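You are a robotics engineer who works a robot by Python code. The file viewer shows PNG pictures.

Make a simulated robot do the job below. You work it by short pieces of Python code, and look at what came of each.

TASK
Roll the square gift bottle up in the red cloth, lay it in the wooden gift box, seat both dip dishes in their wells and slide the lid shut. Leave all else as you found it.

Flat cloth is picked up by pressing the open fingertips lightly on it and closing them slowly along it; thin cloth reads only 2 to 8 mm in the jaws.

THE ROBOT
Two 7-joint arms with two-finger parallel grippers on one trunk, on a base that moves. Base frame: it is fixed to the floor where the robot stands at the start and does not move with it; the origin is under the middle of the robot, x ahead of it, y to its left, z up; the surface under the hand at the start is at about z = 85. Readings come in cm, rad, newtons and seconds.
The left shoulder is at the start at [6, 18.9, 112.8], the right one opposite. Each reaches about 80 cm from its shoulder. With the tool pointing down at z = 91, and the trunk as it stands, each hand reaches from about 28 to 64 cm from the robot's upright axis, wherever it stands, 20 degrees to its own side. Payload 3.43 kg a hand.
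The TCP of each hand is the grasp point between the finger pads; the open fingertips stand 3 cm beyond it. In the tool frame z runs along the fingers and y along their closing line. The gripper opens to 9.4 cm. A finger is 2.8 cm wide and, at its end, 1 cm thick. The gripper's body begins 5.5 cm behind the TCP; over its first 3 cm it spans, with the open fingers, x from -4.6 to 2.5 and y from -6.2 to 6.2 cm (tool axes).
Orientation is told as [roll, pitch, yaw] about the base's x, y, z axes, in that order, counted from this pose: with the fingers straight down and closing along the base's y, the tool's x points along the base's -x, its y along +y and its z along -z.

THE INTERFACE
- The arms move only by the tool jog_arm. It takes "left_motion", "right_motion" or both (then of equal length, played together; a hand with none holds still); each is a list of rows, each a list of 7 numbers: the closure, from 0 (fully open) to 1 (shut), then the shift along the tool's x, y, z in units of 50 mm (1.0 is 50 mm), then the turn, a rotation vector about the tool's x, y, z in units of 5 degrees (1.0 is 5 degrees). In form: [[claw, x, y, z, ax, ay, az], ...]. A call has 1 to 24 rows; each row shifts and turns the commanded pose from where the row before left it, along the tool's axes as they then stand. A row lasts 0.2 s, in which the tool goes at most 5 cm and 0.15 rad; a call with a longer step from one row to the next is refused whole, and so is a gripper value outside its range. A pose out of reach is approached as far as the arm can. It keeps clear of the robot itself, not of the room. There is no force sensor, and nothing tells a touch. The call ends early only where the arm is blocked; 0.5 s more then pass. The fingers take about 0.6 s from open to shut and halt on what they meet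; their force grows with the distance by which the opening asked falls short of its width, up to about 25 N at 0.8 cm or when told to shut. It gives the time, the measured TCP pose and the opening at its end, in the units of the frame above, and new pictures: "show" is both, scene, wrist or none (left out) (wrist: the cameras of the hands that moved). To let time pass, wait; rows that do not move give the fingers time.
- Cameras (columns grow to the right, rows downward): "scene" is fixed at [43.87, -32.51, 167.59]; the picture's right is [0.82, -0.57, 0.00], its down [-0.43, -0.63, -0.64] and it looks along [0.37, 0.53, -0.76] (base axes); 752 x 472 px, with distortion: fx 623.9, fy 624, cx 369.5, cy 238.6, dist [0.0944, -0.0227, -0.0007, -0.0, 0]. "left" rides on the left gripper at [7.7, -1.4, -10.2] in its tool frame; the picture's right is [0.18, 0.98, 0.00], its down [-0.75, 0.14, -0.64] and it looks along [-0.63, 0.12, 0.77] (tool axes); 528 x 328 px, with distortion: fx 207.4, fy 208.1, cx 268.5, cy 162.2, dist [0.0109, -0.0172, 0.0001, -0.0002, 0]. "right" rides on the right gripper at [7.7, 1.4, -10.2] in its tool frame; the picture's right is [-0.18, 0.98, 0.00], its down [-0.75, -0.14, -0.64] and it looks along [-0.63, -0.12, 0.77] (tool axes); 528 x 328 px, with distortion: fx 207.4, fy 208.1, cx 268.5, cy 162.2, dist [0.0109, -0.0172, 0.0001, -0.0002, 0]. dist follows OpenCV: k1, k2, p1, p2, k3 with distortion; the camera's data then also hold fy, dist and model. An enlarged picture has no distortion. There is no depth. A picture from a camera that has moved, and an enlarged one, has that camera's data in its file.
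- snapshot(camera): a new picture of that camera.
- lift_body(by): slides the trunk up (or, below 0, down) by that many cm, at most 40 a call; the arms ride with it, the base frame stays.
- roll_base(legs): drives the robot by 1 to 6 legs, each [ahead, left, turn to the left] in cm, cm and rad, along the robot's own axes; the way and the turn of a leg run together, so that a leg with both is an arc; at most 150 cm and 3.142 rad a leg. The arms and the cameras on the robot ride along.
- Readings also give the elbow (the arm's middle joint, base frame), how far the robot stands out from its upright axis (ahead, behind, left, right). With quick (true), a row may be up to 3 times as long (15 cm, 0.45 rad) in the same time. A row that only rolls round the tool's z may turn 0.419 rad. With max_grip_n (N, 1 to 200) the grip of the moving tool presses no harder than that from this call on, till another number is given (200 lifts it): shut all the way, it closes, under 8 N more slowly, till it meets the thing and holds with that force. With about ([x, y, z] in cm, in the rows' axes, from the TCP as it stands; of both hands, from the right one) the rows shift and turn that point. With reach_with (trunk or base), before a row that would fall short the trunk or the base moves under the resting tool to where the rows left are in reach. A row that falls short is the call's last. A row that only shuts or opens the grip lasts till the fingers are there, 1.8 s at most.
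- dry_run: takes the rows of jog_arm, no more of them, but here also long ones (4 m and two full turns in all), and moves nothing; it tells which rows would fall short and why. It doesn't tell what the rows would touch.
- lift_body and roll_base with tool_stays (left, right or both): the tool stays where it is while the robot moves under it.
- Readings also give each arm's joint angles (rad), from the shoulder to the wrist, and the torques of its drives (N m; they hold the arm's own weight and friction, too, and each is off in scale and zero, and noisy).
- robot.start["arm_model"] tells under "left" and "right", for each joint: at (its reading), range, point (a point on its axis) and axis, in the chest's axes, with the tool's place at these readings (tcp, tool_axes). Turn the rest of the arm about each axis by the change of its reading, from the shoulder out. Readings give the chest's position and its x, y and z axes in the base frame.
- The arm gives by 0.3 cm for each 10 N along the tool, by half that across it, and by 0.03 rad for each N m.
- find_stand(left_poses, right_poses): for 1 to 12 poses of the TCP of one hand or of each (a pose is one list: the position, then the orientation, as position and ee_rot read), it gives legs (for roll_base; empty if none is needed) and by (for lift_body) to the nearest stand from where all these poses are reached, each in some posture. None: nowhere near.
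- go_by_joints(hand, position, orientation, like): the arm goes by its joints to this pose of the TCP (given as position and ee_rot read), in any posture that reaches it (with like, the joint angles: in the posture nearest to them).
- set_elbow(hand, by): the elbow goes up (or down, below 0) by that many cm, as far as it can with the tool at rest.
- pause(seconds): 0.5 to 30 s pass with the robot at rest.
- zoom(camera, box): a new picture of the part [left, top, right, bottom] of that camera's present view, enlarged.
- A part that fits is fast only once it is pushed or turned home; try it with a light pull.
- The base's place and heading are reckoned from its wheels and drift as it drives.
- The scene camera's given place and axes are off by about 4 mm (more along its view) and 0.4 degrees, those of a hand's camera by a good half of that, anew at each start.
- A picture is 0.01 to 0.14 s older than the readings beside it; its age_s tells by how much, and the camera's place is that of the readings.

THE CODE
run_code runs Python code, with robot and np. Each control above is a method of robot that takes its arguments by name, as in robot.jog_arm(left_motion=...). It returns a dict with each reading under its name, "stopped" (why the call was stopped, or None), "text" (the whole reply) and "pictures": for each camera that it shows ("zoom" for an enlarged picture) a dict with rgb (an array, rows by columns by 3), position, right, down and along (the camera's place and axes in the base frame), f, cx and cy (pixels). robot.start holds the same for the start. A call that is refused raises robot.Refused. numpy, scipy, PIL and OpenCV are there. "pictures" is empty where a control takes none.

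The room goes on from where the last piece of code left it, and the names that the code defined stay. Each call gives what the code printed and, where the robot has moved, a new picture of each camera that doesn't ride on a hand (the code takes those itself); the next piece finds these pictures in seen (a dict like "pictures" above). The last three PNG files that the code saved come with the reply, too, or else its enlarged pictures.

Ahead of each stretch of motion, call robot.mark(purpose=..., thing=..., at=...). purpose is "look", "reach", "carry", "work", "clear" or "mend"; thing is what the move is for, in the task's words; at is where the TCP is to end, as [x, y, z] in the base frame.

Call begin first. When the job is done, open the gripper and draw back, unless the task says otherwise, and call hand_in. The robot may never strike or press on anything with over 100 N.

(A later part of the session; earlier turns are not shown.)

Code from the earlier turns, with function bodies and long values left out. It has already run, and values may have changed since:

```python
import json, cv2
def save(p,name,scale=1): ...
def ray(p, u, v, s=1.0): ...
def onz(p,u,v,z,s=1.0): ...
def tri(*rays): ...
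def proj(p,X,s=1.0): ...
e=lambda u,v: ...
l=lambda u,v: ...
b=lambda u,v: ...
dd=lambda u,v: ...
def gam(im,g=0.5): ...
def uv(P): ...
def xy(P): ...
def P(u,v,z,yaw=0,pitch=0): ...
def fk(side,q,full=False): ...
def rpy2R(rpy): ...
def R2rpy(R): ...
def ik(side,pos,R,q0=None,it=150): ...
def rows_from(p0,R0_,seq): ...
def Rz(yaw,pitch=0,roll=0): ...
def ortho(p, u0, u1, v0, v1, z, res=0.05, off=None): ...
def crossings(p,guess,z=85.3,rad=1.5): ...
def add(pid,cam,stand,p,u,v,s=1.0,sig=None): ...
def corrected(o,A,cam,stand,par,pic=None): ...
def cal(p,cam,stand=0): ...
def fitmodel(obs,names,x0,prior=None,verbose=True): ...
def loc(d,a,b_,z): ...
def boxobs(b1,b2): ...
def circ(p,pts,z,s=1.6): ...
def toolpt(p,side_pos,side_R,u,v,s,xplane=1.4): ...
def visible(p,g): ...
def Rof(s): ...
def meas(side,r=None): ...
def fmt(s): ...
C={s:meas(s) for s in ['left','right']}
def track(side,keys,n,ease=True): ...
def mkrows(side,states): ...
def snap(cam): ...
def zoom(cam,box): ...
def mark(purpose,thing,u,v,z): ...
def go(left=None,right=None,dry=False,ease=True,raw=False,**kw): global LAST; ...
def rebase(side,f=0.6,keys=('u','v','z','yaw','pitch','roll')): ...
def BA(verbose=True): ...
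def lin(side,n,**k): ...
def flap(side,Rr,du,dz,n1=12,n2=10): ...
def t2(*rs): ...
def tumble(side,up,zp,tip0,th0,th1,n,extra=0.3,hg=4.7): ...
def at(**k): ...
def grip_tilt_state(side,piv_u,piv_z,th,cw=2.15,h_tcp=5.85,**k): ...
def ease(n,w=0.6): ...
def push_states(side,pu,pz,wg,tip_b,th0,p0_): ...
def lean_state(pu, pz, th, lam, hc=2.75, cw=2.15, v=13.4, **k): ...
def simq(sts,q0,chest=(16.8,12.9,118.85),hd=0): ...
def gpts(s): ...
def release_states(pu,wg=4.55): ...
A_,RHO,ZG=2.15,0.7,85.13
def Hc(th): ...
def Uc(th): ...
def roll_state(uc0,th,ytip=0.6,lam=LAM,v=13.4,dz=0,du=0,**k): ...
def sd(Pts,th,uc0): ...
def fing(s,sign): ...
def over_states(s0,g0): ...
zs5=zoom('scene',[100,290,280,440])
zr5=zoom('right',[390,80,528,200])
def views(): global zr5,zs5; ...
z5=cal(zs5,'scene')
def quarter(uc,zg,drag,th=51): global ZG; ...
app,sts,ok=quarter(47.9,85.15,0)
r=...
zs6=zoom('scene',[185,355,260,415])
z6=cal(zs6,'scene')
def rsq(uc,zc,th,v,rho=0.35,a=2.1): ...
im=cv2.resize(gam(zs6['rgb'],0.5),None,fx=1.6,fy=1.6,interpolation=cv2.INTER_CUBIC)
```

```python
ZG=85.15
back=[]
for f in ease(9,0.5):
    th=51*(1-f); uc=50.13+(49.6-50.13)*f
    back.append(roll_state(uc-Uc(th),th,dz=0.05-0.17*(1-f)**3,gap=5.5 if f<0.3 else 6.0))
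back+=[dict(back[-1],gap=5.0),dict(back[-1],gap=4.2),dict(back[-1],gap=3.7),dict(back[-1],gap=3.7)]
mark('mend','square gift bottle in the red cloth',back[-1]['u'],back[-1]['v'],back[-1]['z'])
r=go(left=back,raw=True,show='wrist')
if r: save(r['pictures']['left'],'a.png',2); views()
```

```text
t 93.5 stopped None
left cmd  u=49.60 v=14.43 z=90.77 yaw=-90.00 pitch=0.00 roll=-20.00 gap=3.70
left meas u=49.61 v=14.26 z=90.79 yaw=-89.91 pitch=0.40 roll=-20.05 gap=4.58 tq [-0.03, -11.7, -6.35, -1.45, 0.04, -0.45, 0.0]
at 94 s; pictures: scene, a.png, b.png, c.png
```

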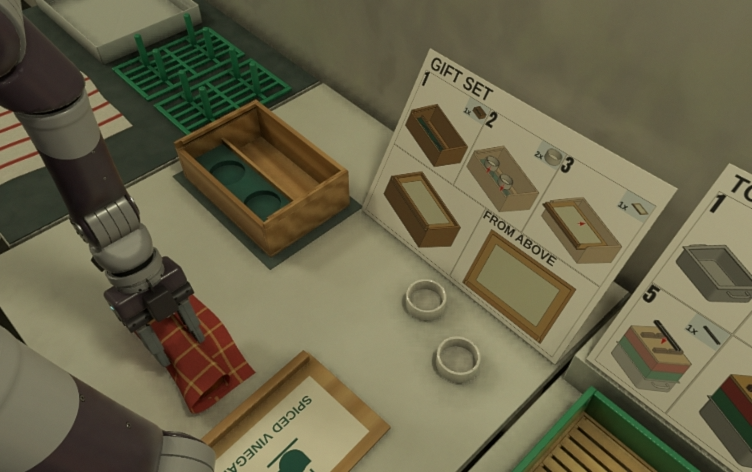

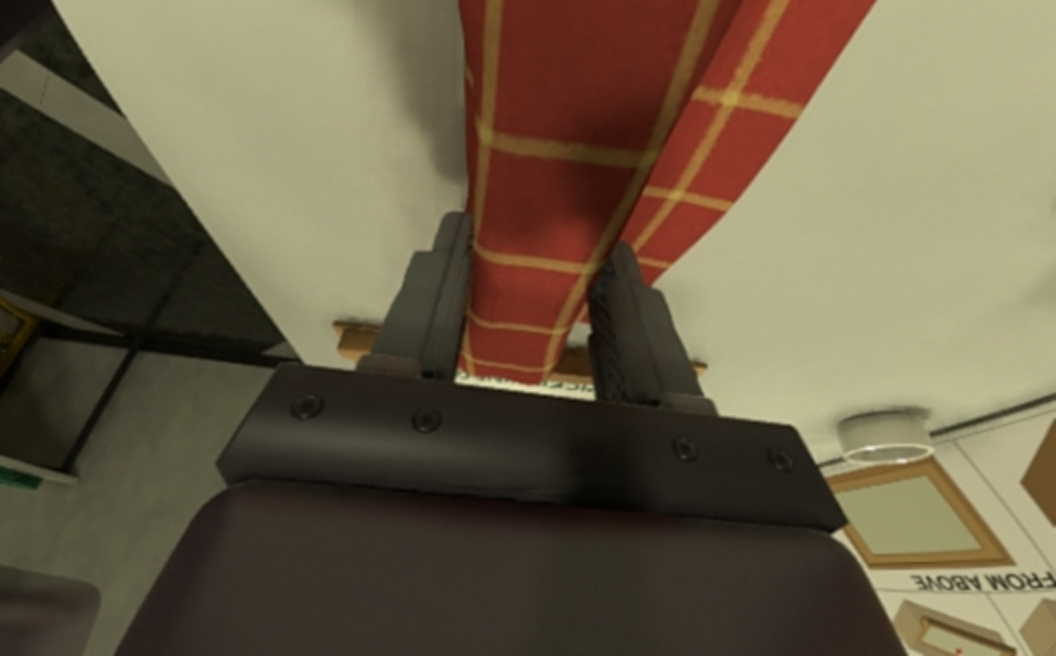

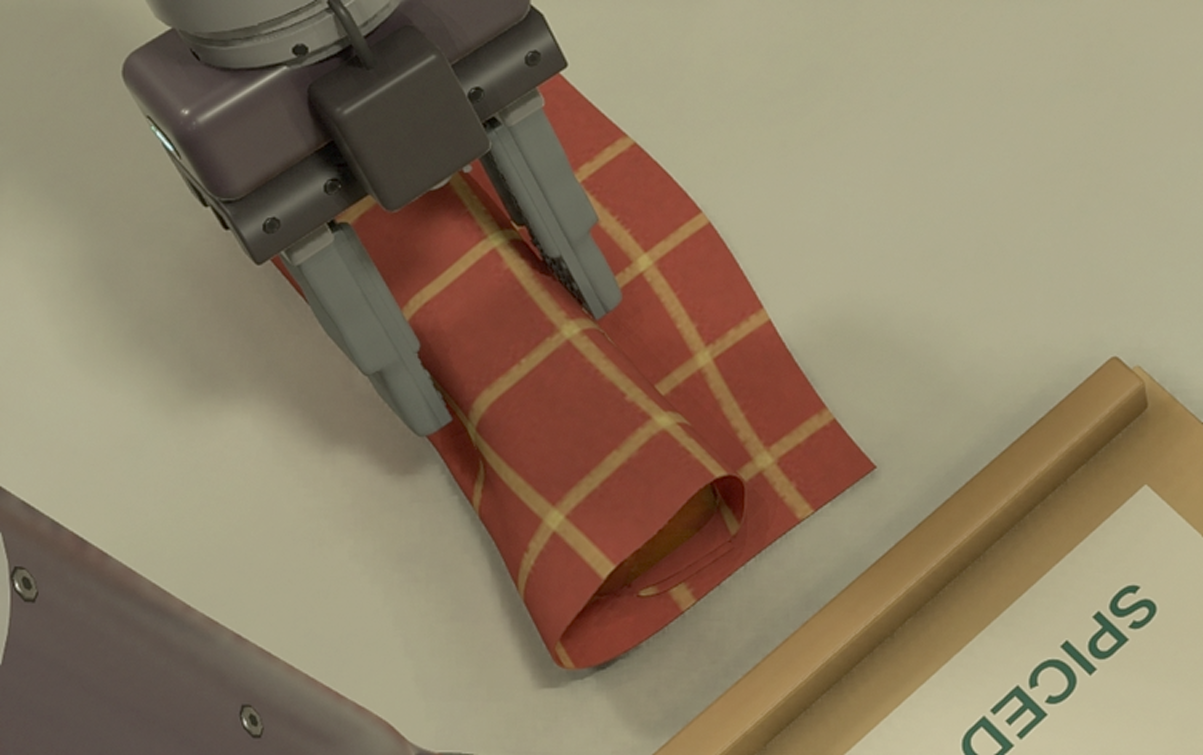

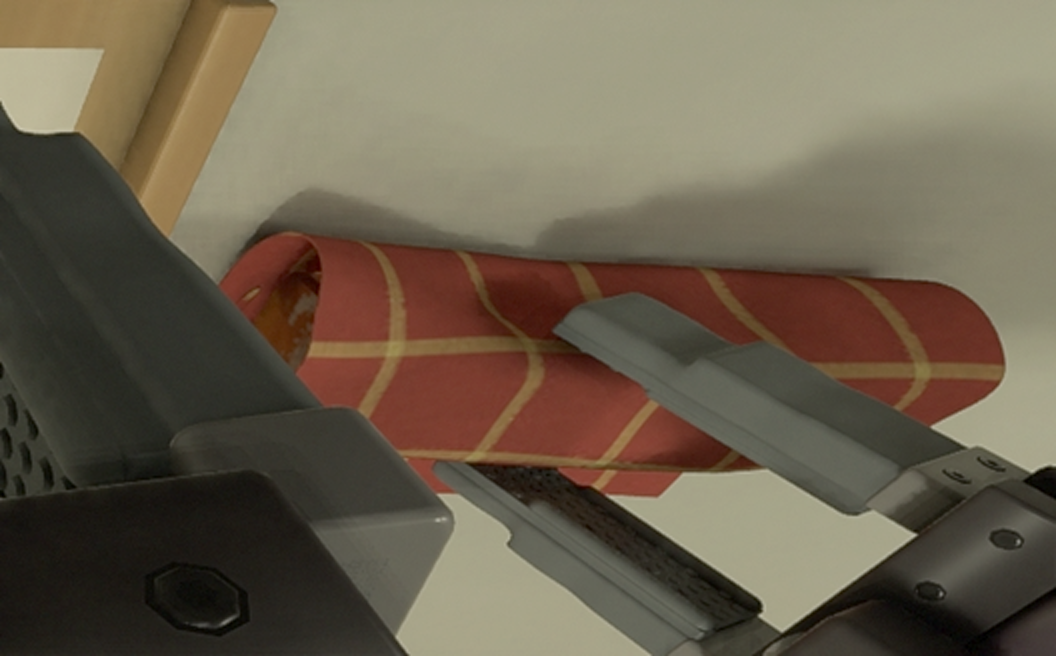

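```python
sts=[roll_state(49.6,50*f,dz=0.05-0.07*f+0.15*np.sin(np.pi*f),du=-1.2*min(1,f*1.3),gap=3.7) for f in ease(10,0.5)]
mark('work','square gift bottle in the red cloth',sts[-1]['u'],sts[-1]['v'],sts[-1]['z'])
r=go(left=sts,raw=True,show='wrist')
if r: save(r['pictures']['left'],'a.png',2); views()
```

```text
t 95.9 stopped None
left cmd  u=53.26 v=14.43 z=90.07 yaw=-90.00 pitch=50.00 roll=-20.00 gap=3.70
left meas u=53.46 v=14.47 z=90.13 yaw=-90.14 pitch=50.55 roll=-19.91 gap=4.59 tq [0.24, -12.08, -6.17, -2.41, -0.35, 0.18, 0.06]
at 96 s; pictures: scene, a.png, b.png, c.png
```

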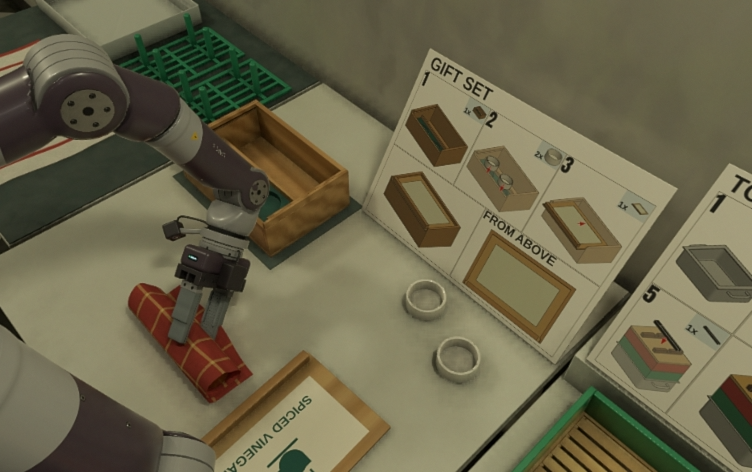

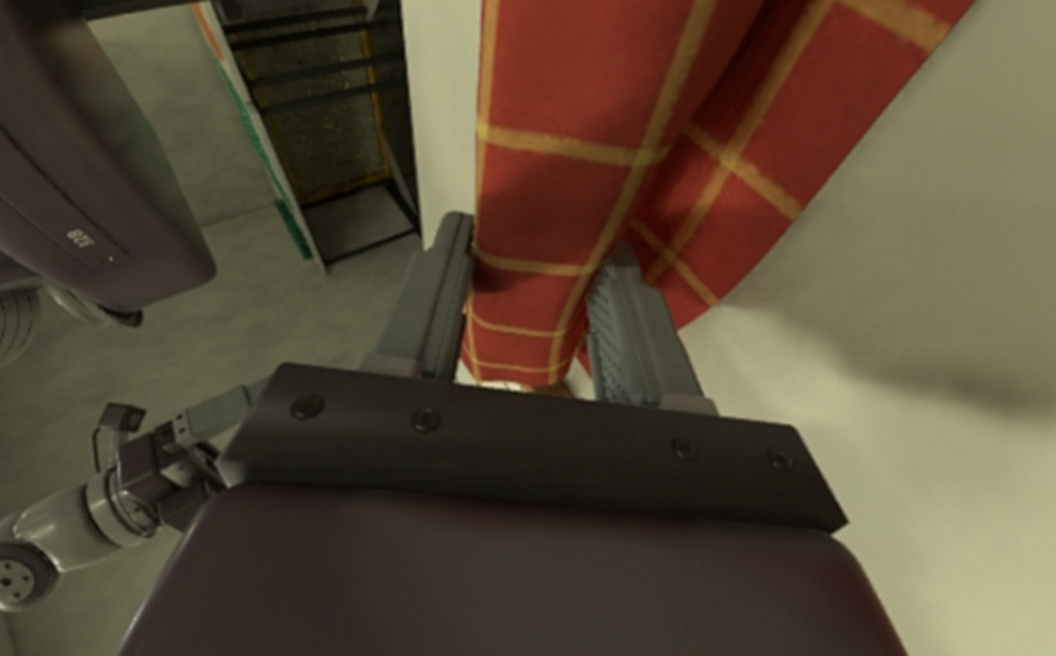

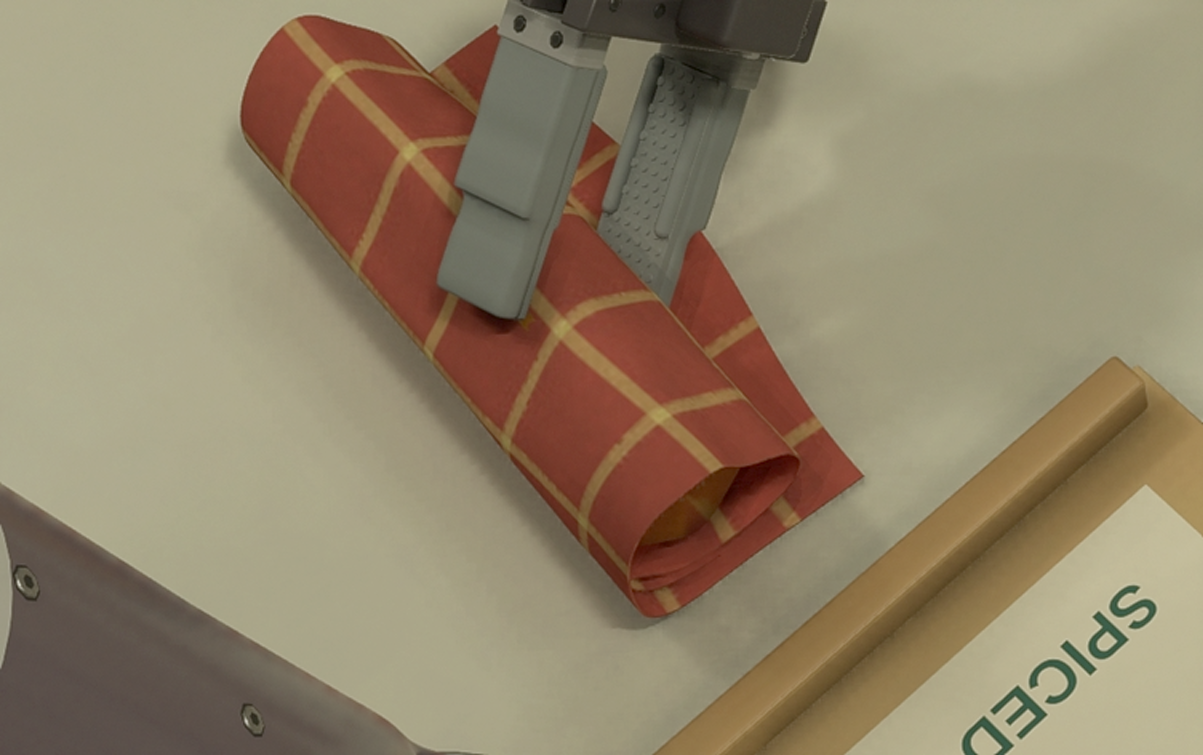

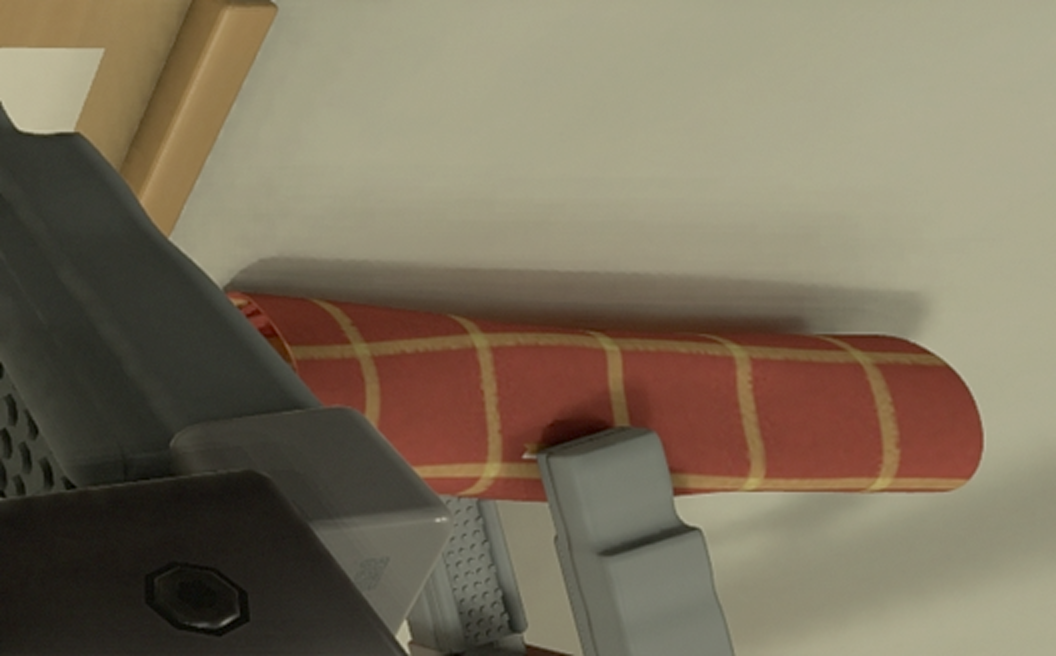

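```python
s5=at(gap=5.05,u=C['left']['u']+0.1)
ov=over_states(s5,5.05)
r=go(left=[s5]+ov[:6],raw=True,show='wrist')
if r: save(r['pictures']['left'],'a.png',2); views()
```

```text
t 98.2 stopped None
left cmd  u=56.78 v=14.43 z=90.97 yaw=-90.00 pitch=34.00 roll=-20.00 gap=6.45
left meas u=56.84 v=14.45 z=90.99 yaw=-90.09 pitch=34.30 roll=-19.83 gap=6.43 tq [-0.19, -14.81, -8.02, -3.31, 0.22, -0.79, 0.08]
at 98 s; pictures: scene, a.png, b.png, c.png
```

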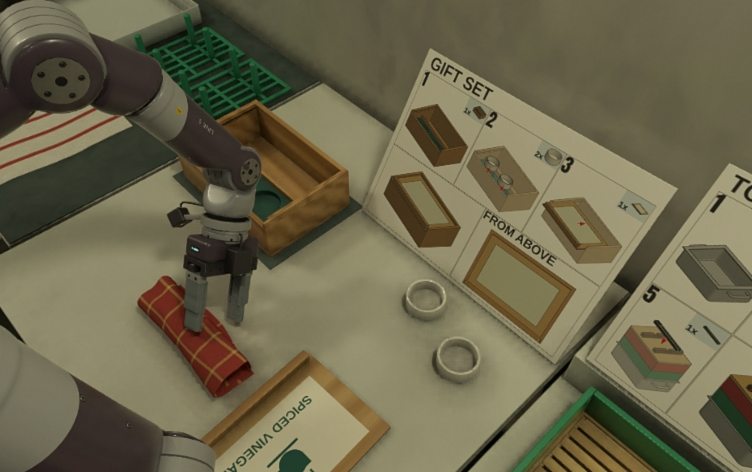

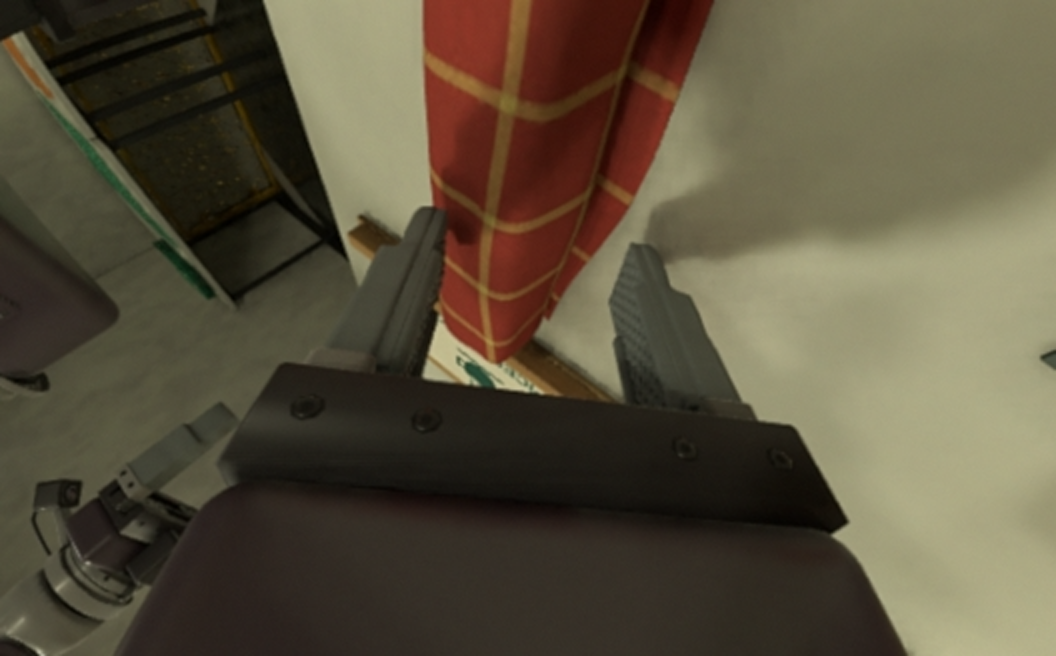

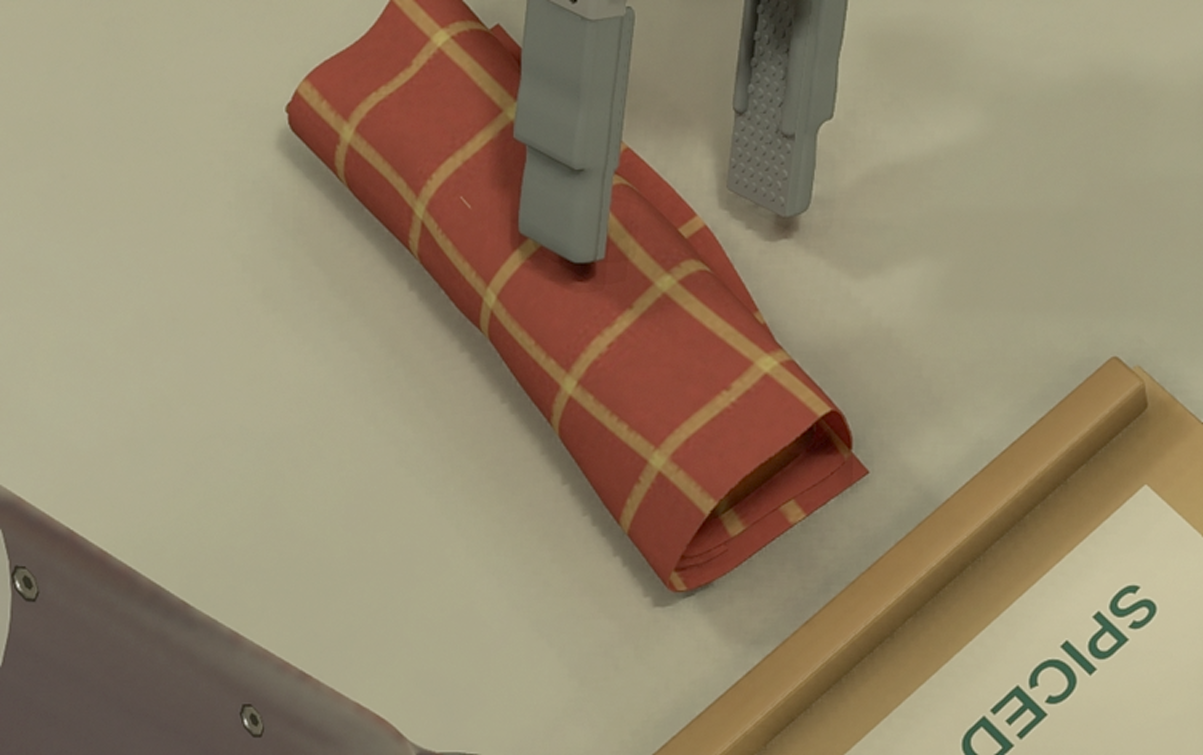

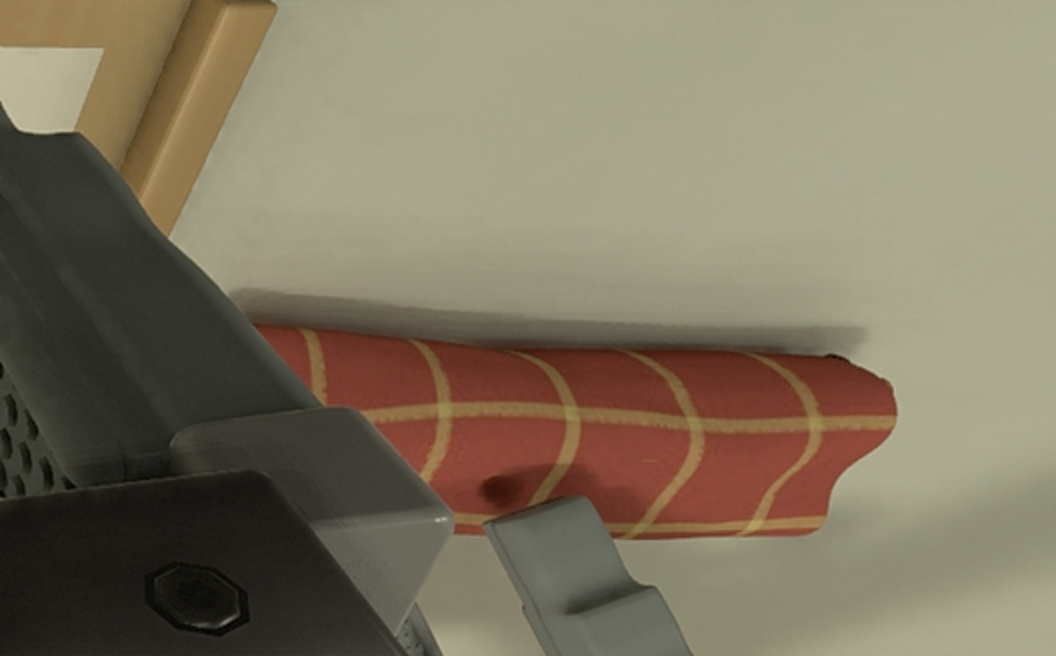

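```python
z5=cal(zs5,'scene'); lbc=cal(r['pictures']['left'],'left',1); zr=cal(zr5,'right',1)
print('base bottom',[uv(onz(z5,*q,85.4,1.6)).round(2) for q in [(718,512),(803,450)]])
print('g41',t2(ray(z5,568,388,1.6),ray(zr,441,411,2)),'g42',t2(ray(z5,489,301,1.6),ray(zr,571,413,2)),'g43',t2(ray(z5,420,213,1.6),ray(zr,695,424,2)))
print('g33',t2(ray(z5,510,112,1.6),ray(lbc,509,104,2)),'g31',t2(ray(z5,668,281,1.6),ray(lbc,485,291,2)))
print('label glint',uv(onz(z5,465,202,89.5,1.6)).round(2),'tail corner',uv(onz(z5,868,472,85.1,1.6)).round(2))
def quarter(uc,zg,drag,th=50):
    global ZG
    ZG=zg
    g=roll_state(uc,0)
    p0_=C['left']['pitch']
    app=track('left',[(2,dict(u=C['left']['u']+0.1,z=92.6,pitch=p0_-10,gap=7.2)),(5,dict(u=uc+1.2,z=94.0,pitch=(p0_-10)*0.35,gap=8.0)),(8,dict(u=uc,z=92.8,pitch=0)),(11,dict(z=g['z'],gap=7.4)),(15,dict(gap=3.7)),(16,{})],16)
    print([np.round([gpts(s)['tip-'][:,0].mean(),gpts(s)['tip-'][:,2].min(),gpts(s)['tip+'][:,0].mean(),gpts(s)['tip+'][:,2].min()],1).tolist() for s in app[:11]])
    sts=[roll_state(uc,th*f,dz=-0.05*f+0.08*np.sin(np.pi*f),du=-drag*min(1,f*1.15),gap=3.7) for f in ease(12,0.5)]
    s5=dict(sts[-1]); s5['gap']=5.05; s5['u']+=0.1; ov=[s5]+over_states(s5,5.05)[:6]
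    print('body reach',max(gpts(s)['body'][:,0].max() for s in sts+ov).round(1))
    d=robot.dry_run(left_motion=mkrows('left',app[1::3]+sts+ov)); print(d['text'])
    return app,sts,ov,d['text'].strip()=='every row is in reach'
app,sts,ov,ok=quarter(52.6,85.18,4.0)
```

```text
base bottom [array([51.67,  6.43, 85.4 ]), array([54.58,  6.41, 85.4 ])]
g41 ([50.23, 10.48, 88.89], [0.08, 0.08]) g42 ([50.09, 14.51, 88.79], [0.04, 0.04]) g43 ([50.16, 18.38, 88.89], [0.02, 0.02])
g33 ([53.9, 19.15, 89.53], [0.06, 0.06]) g31 ([54.03, 11.07, 89.67], [0.0, 0.0])
label glint [51.21 17.39 89.5 ] tail corner [55.61  4.73 85.1 ]
[[52.1, 90.5, 58.8, 86.6], [52.0, 91.1, 59.5, 87.7], [51.3, 91.3, 59.4, 88.6], [49.9, 91.4, 58.5, 89.5], [48.9, 91.3, 57.8, 90.0], [48.5, 90.8, 57.5, 90.1], [48.2, 90.1, 57.2, 89.9], [48.1, 89.5, 57.1, 89.5], [48.1, 88.7, 57.1, 88.7], [48.3, 87.9, 56.9, 87.9], [48.4, 87.5, 56.8, 87.5]]
body reach 68.8
every row is in reach
at 98 s; pictures: scene
```

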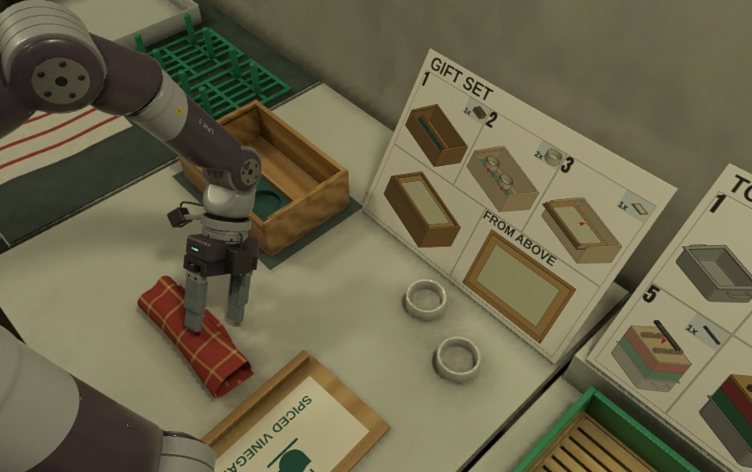

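```python
app,sts,ov,ok=quarter(52.6,85.18,4.4)
mark('work','square gift bottle in the red cloth',ov[-1]['u'],ov[-1]['v'],ov[-1]['z'])
if ok:
    r=go(left=app,raw=True)
    if r and 4.3<r['left_finger_gap']<4.95:
        wg=r['left_finger_gap']
        r=go(left=sts,raw=True)
        save(gam(zoom('scene',[110,280,290,430])['rgb'],0.7),'a.png',1.6)
        if r and abs(r['left_finger_gap']-wg)<0.12 and r['left_joint torques'][5]>-0.95:
            s5=at(gap=wg+0.47,u=C['left']['u']+0.1)
            r=go(left=[s5]+over_states(s5,wg+0.47)[:6],raw=True,show='wrist')
    views()
```

```text
[[52.1, 90.5, 58.8, 86.6], [52.0, 91.1, 59.5, 87.7], [51.3, 91.3, 59.4, 88.6], [49.9, 91.4, 58.5, 89.5], [48.9, 91.3, 57.8, 90.0], [48.5, 90.8, 57.5, 90.1], [48.2, 90.1, 57.2, 89.9], [48.1, 89.5, 57.1, 89.5], [48.1, 88.7, 57.1, 88.7], [48.3, 87.9, 56.9, 87.9], [48.4, 87.5, 56.8, 87.5]]
body reach 68.4
every row is in reach
t 102.5 stopped None
left cmd  u=52.60 v=14.43 z=90.75 yaw=-90.00 pitch=0.00 roll=-20.00 gap=3.70
left meas u=52.81 v=14.28 z=90.70 yaw=-89.91 pitch=0.08 roll=-20.00 gap=4.57 tq [-0.01, -12.19, -6.67, -1.76, 0.01, -0.4, 0.05]
t 105.3 stopped None
left cmd  u=53.06 v=14.43 z=90.07 yaw=-90.00 pitch=50.00 roll=-20.00 gap=3.70
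left meas u=53.16 v=14.34 z=90.05 yaw=-90.15 pitch=50.18 roll=-19.73 gap=4.61 tq [-0.42, -15.31, -7.48, -2.01, 0.22, -0.86, 0.02]
t 107.6 stopped None
left cmd  u=56.58 v=14.43 z=90.96 yaw=-90.00 pitch=34.00 roll=-20.00 gap=6.44
left meas u=56.77 v=14.55 z=90.86 yaw=-89.95 pitch=33.99 roll=-19.79 gap=6.50 tq [-0.33, -15.19, -8.07, -3.07, 0.16, -0.7, 0.08]
at 108 s; pictures: scene, a.png, b.png, c.png
```

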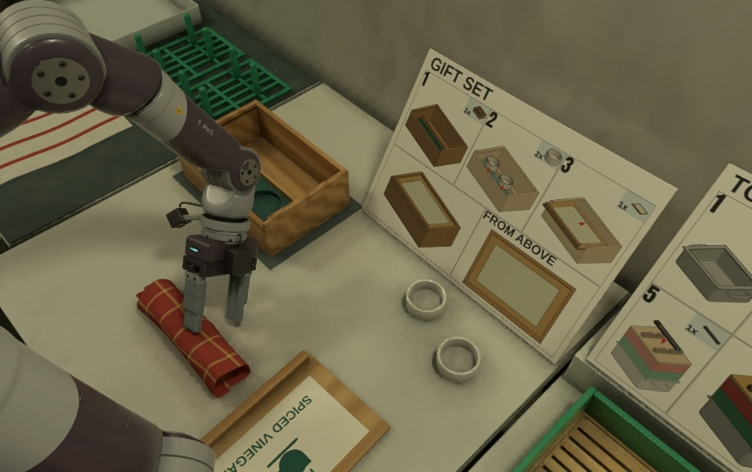

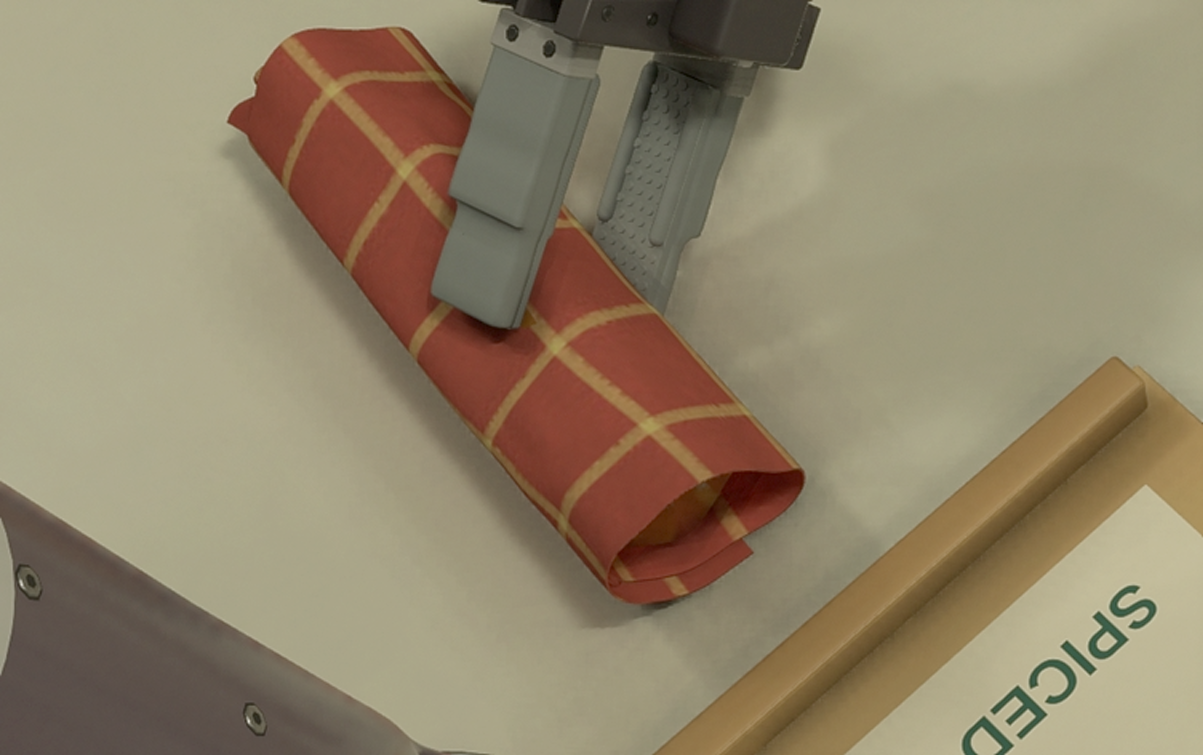

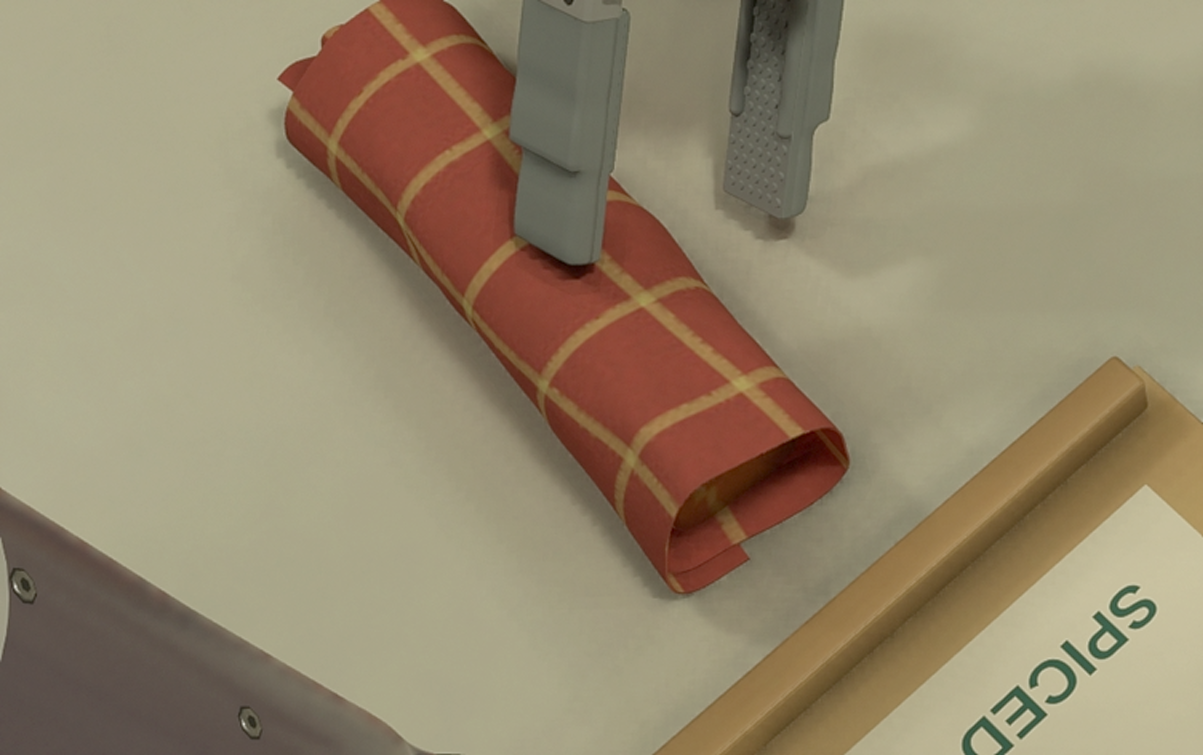

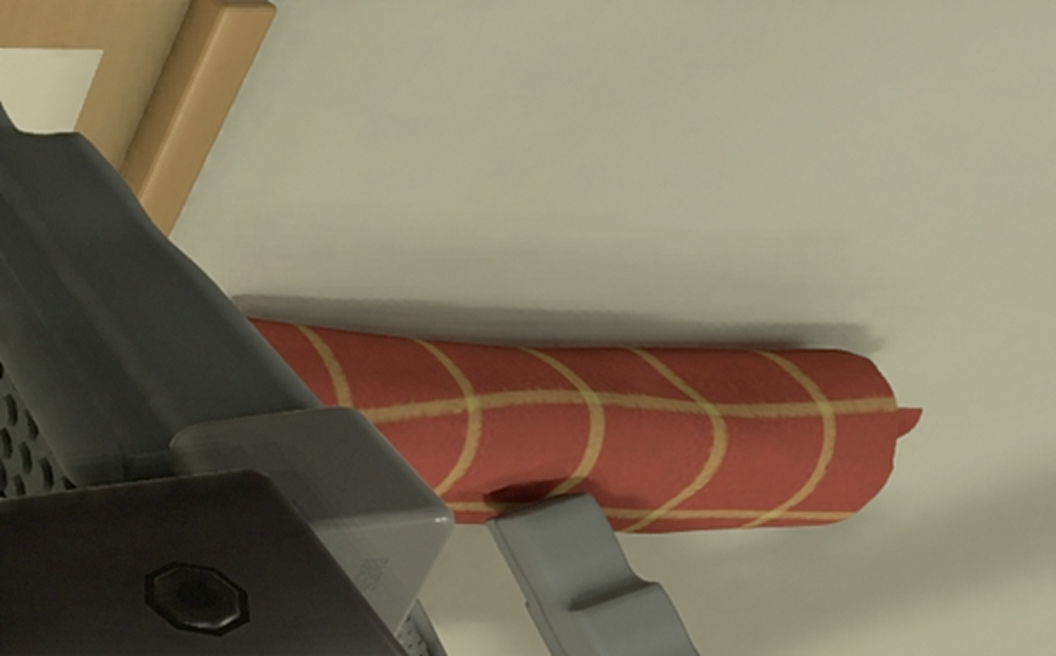

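```python
z5=cal(zs5,'scene'); lbc=cal(r['pictures']['left'],'left',1); zr=cal(zr5,'right',1)
print('base bottom',[uv(onz(z5,*q,85.35,1.6)).round(2) for q in [(680,530),(795,450)]])
print('g51',t2(ray(z5,544,384,1.6),ray(zr,471,402,2)),'g52',t2(ray(z5,468,306,1.6),ray(zr,595,399,2)),'g53',t2(ray(z5,402,213,1.6),ray(zr,716,412,2)))
print('corner cap end',t2(ray(z5,277,78,1.6),ray(zr,923,408,2)),'tail corner',uv(onz(z5,749,560,85.05,1.6)).round(2))
save(r['pictures']['left'],'a.png',2)
zs6=zoom('scene',[195,350,270,410]); save(gam(zs6['rgb'],0.5),'b.png',1.6)
zs7=zoom('scene',[120,265,220,340]); save(gam(zs7['rgb'],0.6),'c.png',1.6)
```

```text
base bottom [array([50.57,  6.72, 85.35]), array([54.42,  6.59, 85.35])]
g51 ([49.77, 11.06, 88.93], [0.04, 0.04]) g52 ([49.54, 14.84, 88.74], [0.01, 0.01]) g53 ([49.77, 18.89, 88.7], [0.01, 0.01])
corner cap end ([49.6, 26.15, 88.04], [0.03, 0.03]) tail corner [51.52  4.79 85.05]
at 108 s; pictures: a.png, b.png, c.png
```

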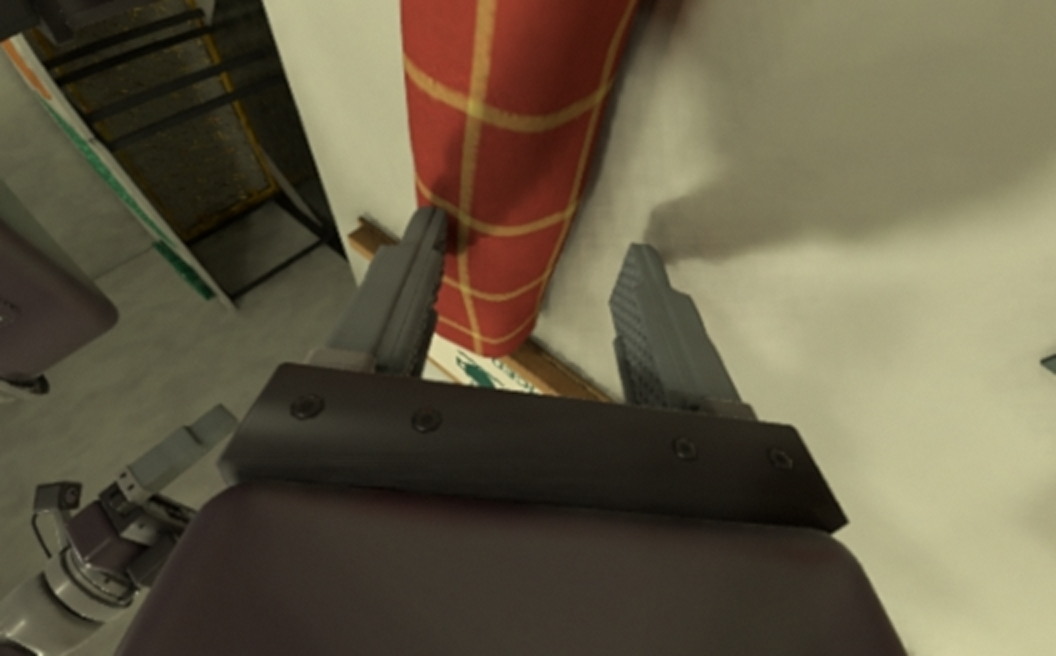

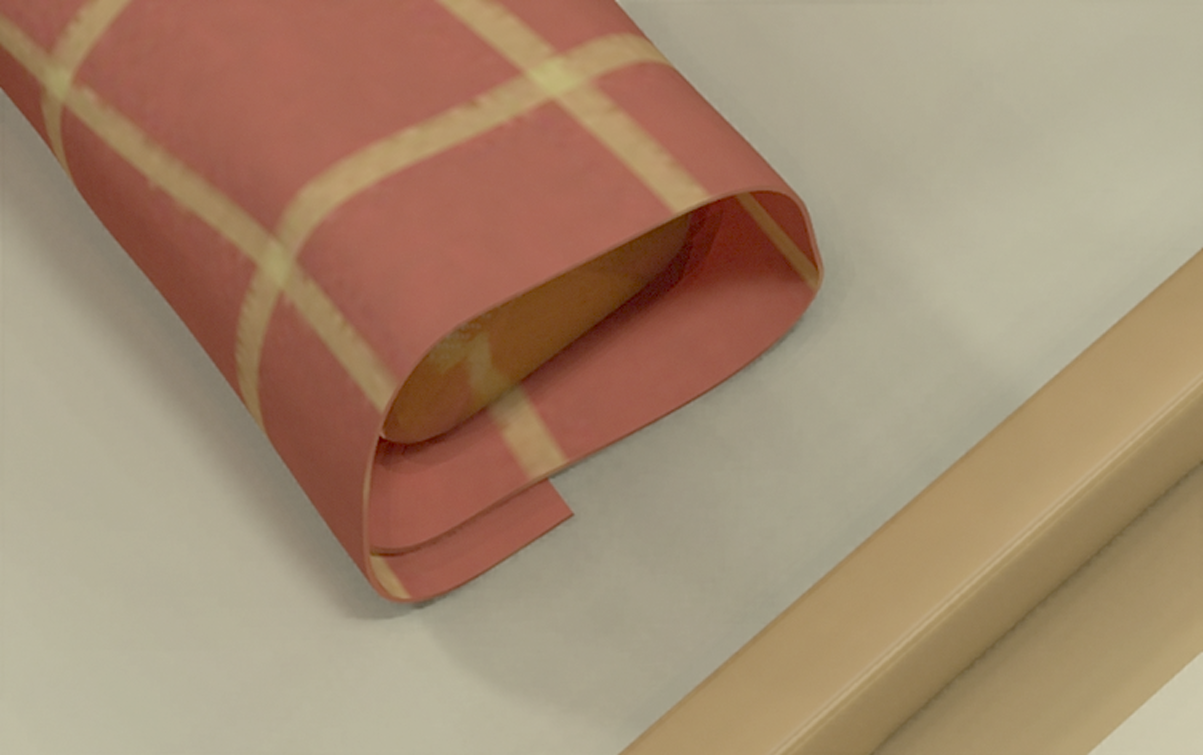

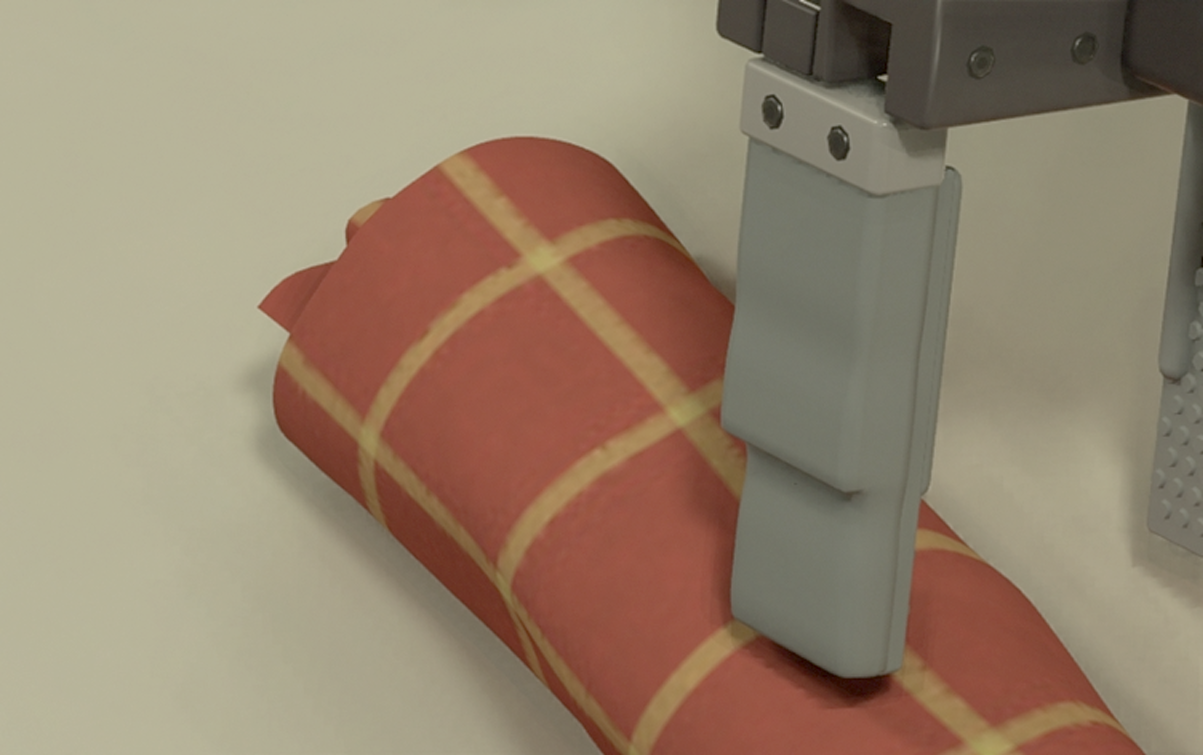

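```python
app,sts,ov,ok=quarter(52.3,85.15,4.1)
mark('work','square gift bottle in the red cloth',ov[-1]['u'],ov[-1]['v'],ov[-1]['z'])
if ok:
    r=go(left=app,raw=True)
    if r and 4.3<r['left_finger_gap']<5.5:
        wg=r['left_finger_gap']; off=(wg-4.58)/2
        sts=[roll_state(52.3,50*f,dz=-0.13*f+0.1*np.sin(np.pi*f)+off*np.sin(np.radians(50*f)),du=-4.1*min(1,f*1.15),gap=3.7) for f in ease(12,0.5)]
        r=go(left=sts,raw=True)
        save(gam(zoom('scene',[110,280,290,430])['rgb'],0.7),'a.png',1.6)
        if r and abs(r['left_finger_gap']-wg)<0.15 and r['left_joint torques'][5]>-0.95:
            wg=r['left_finger_gap']
            s5=at(gap=wg+0.47,u=C['left']['u']+0.1)
            r=go(left=[s5]+over_states(s5,wg+0.47)[:6],raw=True,show='wrist')
    views()
```

```text
[[51.9, 90.5, 58.5, 86.6], [51.8, 91.1, 59.3, 87.7], [51.0, 91.3, 59.1, 88.6], [49.6, 91.4, 58.3, 89.5], [48.6, 91.3, 57.5, 90.0], [48.2, 90.8, 57.2, 90.1], [47.9, 90.1, 56.9, 89.9], [47.8, 89.5, 56.8, 89.5], [47.8, 88.7, 56.8, 88.7], [48.0, 87.8, 56.6, 87.8], [48.1, 87.4, 56.5, 87.4]]
body reach 68.4
every row is in reach
t 111.9 stopped None
left cmd  u=52.30 v=14.43 z=90.72 yaw=-90.00 pitch=0.00 roll=-20.00 gap=3.70
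left meas u=52.49 v=14.38 z=90.74 yaw=-89.95 pitch=0.36 roll=-19.83 gap=4.64 tq [0.02, -12.14, -6.58, -1.83, 0.07, -0.36, -0.02]
t 114.7 stopped None
left cmd  u=53.06 v=14.43 z=89.98 yaw=-90.00 pitch=50.00 roll=-20.00 gap=3.70
left meas u=53.37 v=14.38 z=90.10 yaw=-90.15 pitch=50.40 roll=-19.82 gap=4.61 tq [-0.54, -13.33, -7.03, -2.54, 0.01, -0.24, 0.06]
t 118.3 stopped None
left cmd  u=56.58 v=14.43 z=90.88 yaw=-90.00 pitch=34.00 roll=-20.00 gap=6.48
left meas u=56.59 v=14.54 z=90.77 yaw=-90.08 pitch=34.18 roll=-19.88 gap=6.55 tq [-0.42, -15.29, -8.28, -3.02, 0.18, -0.72, 0.07]
at 118 s; pictures: scene, a.png, b.png, c.png
```

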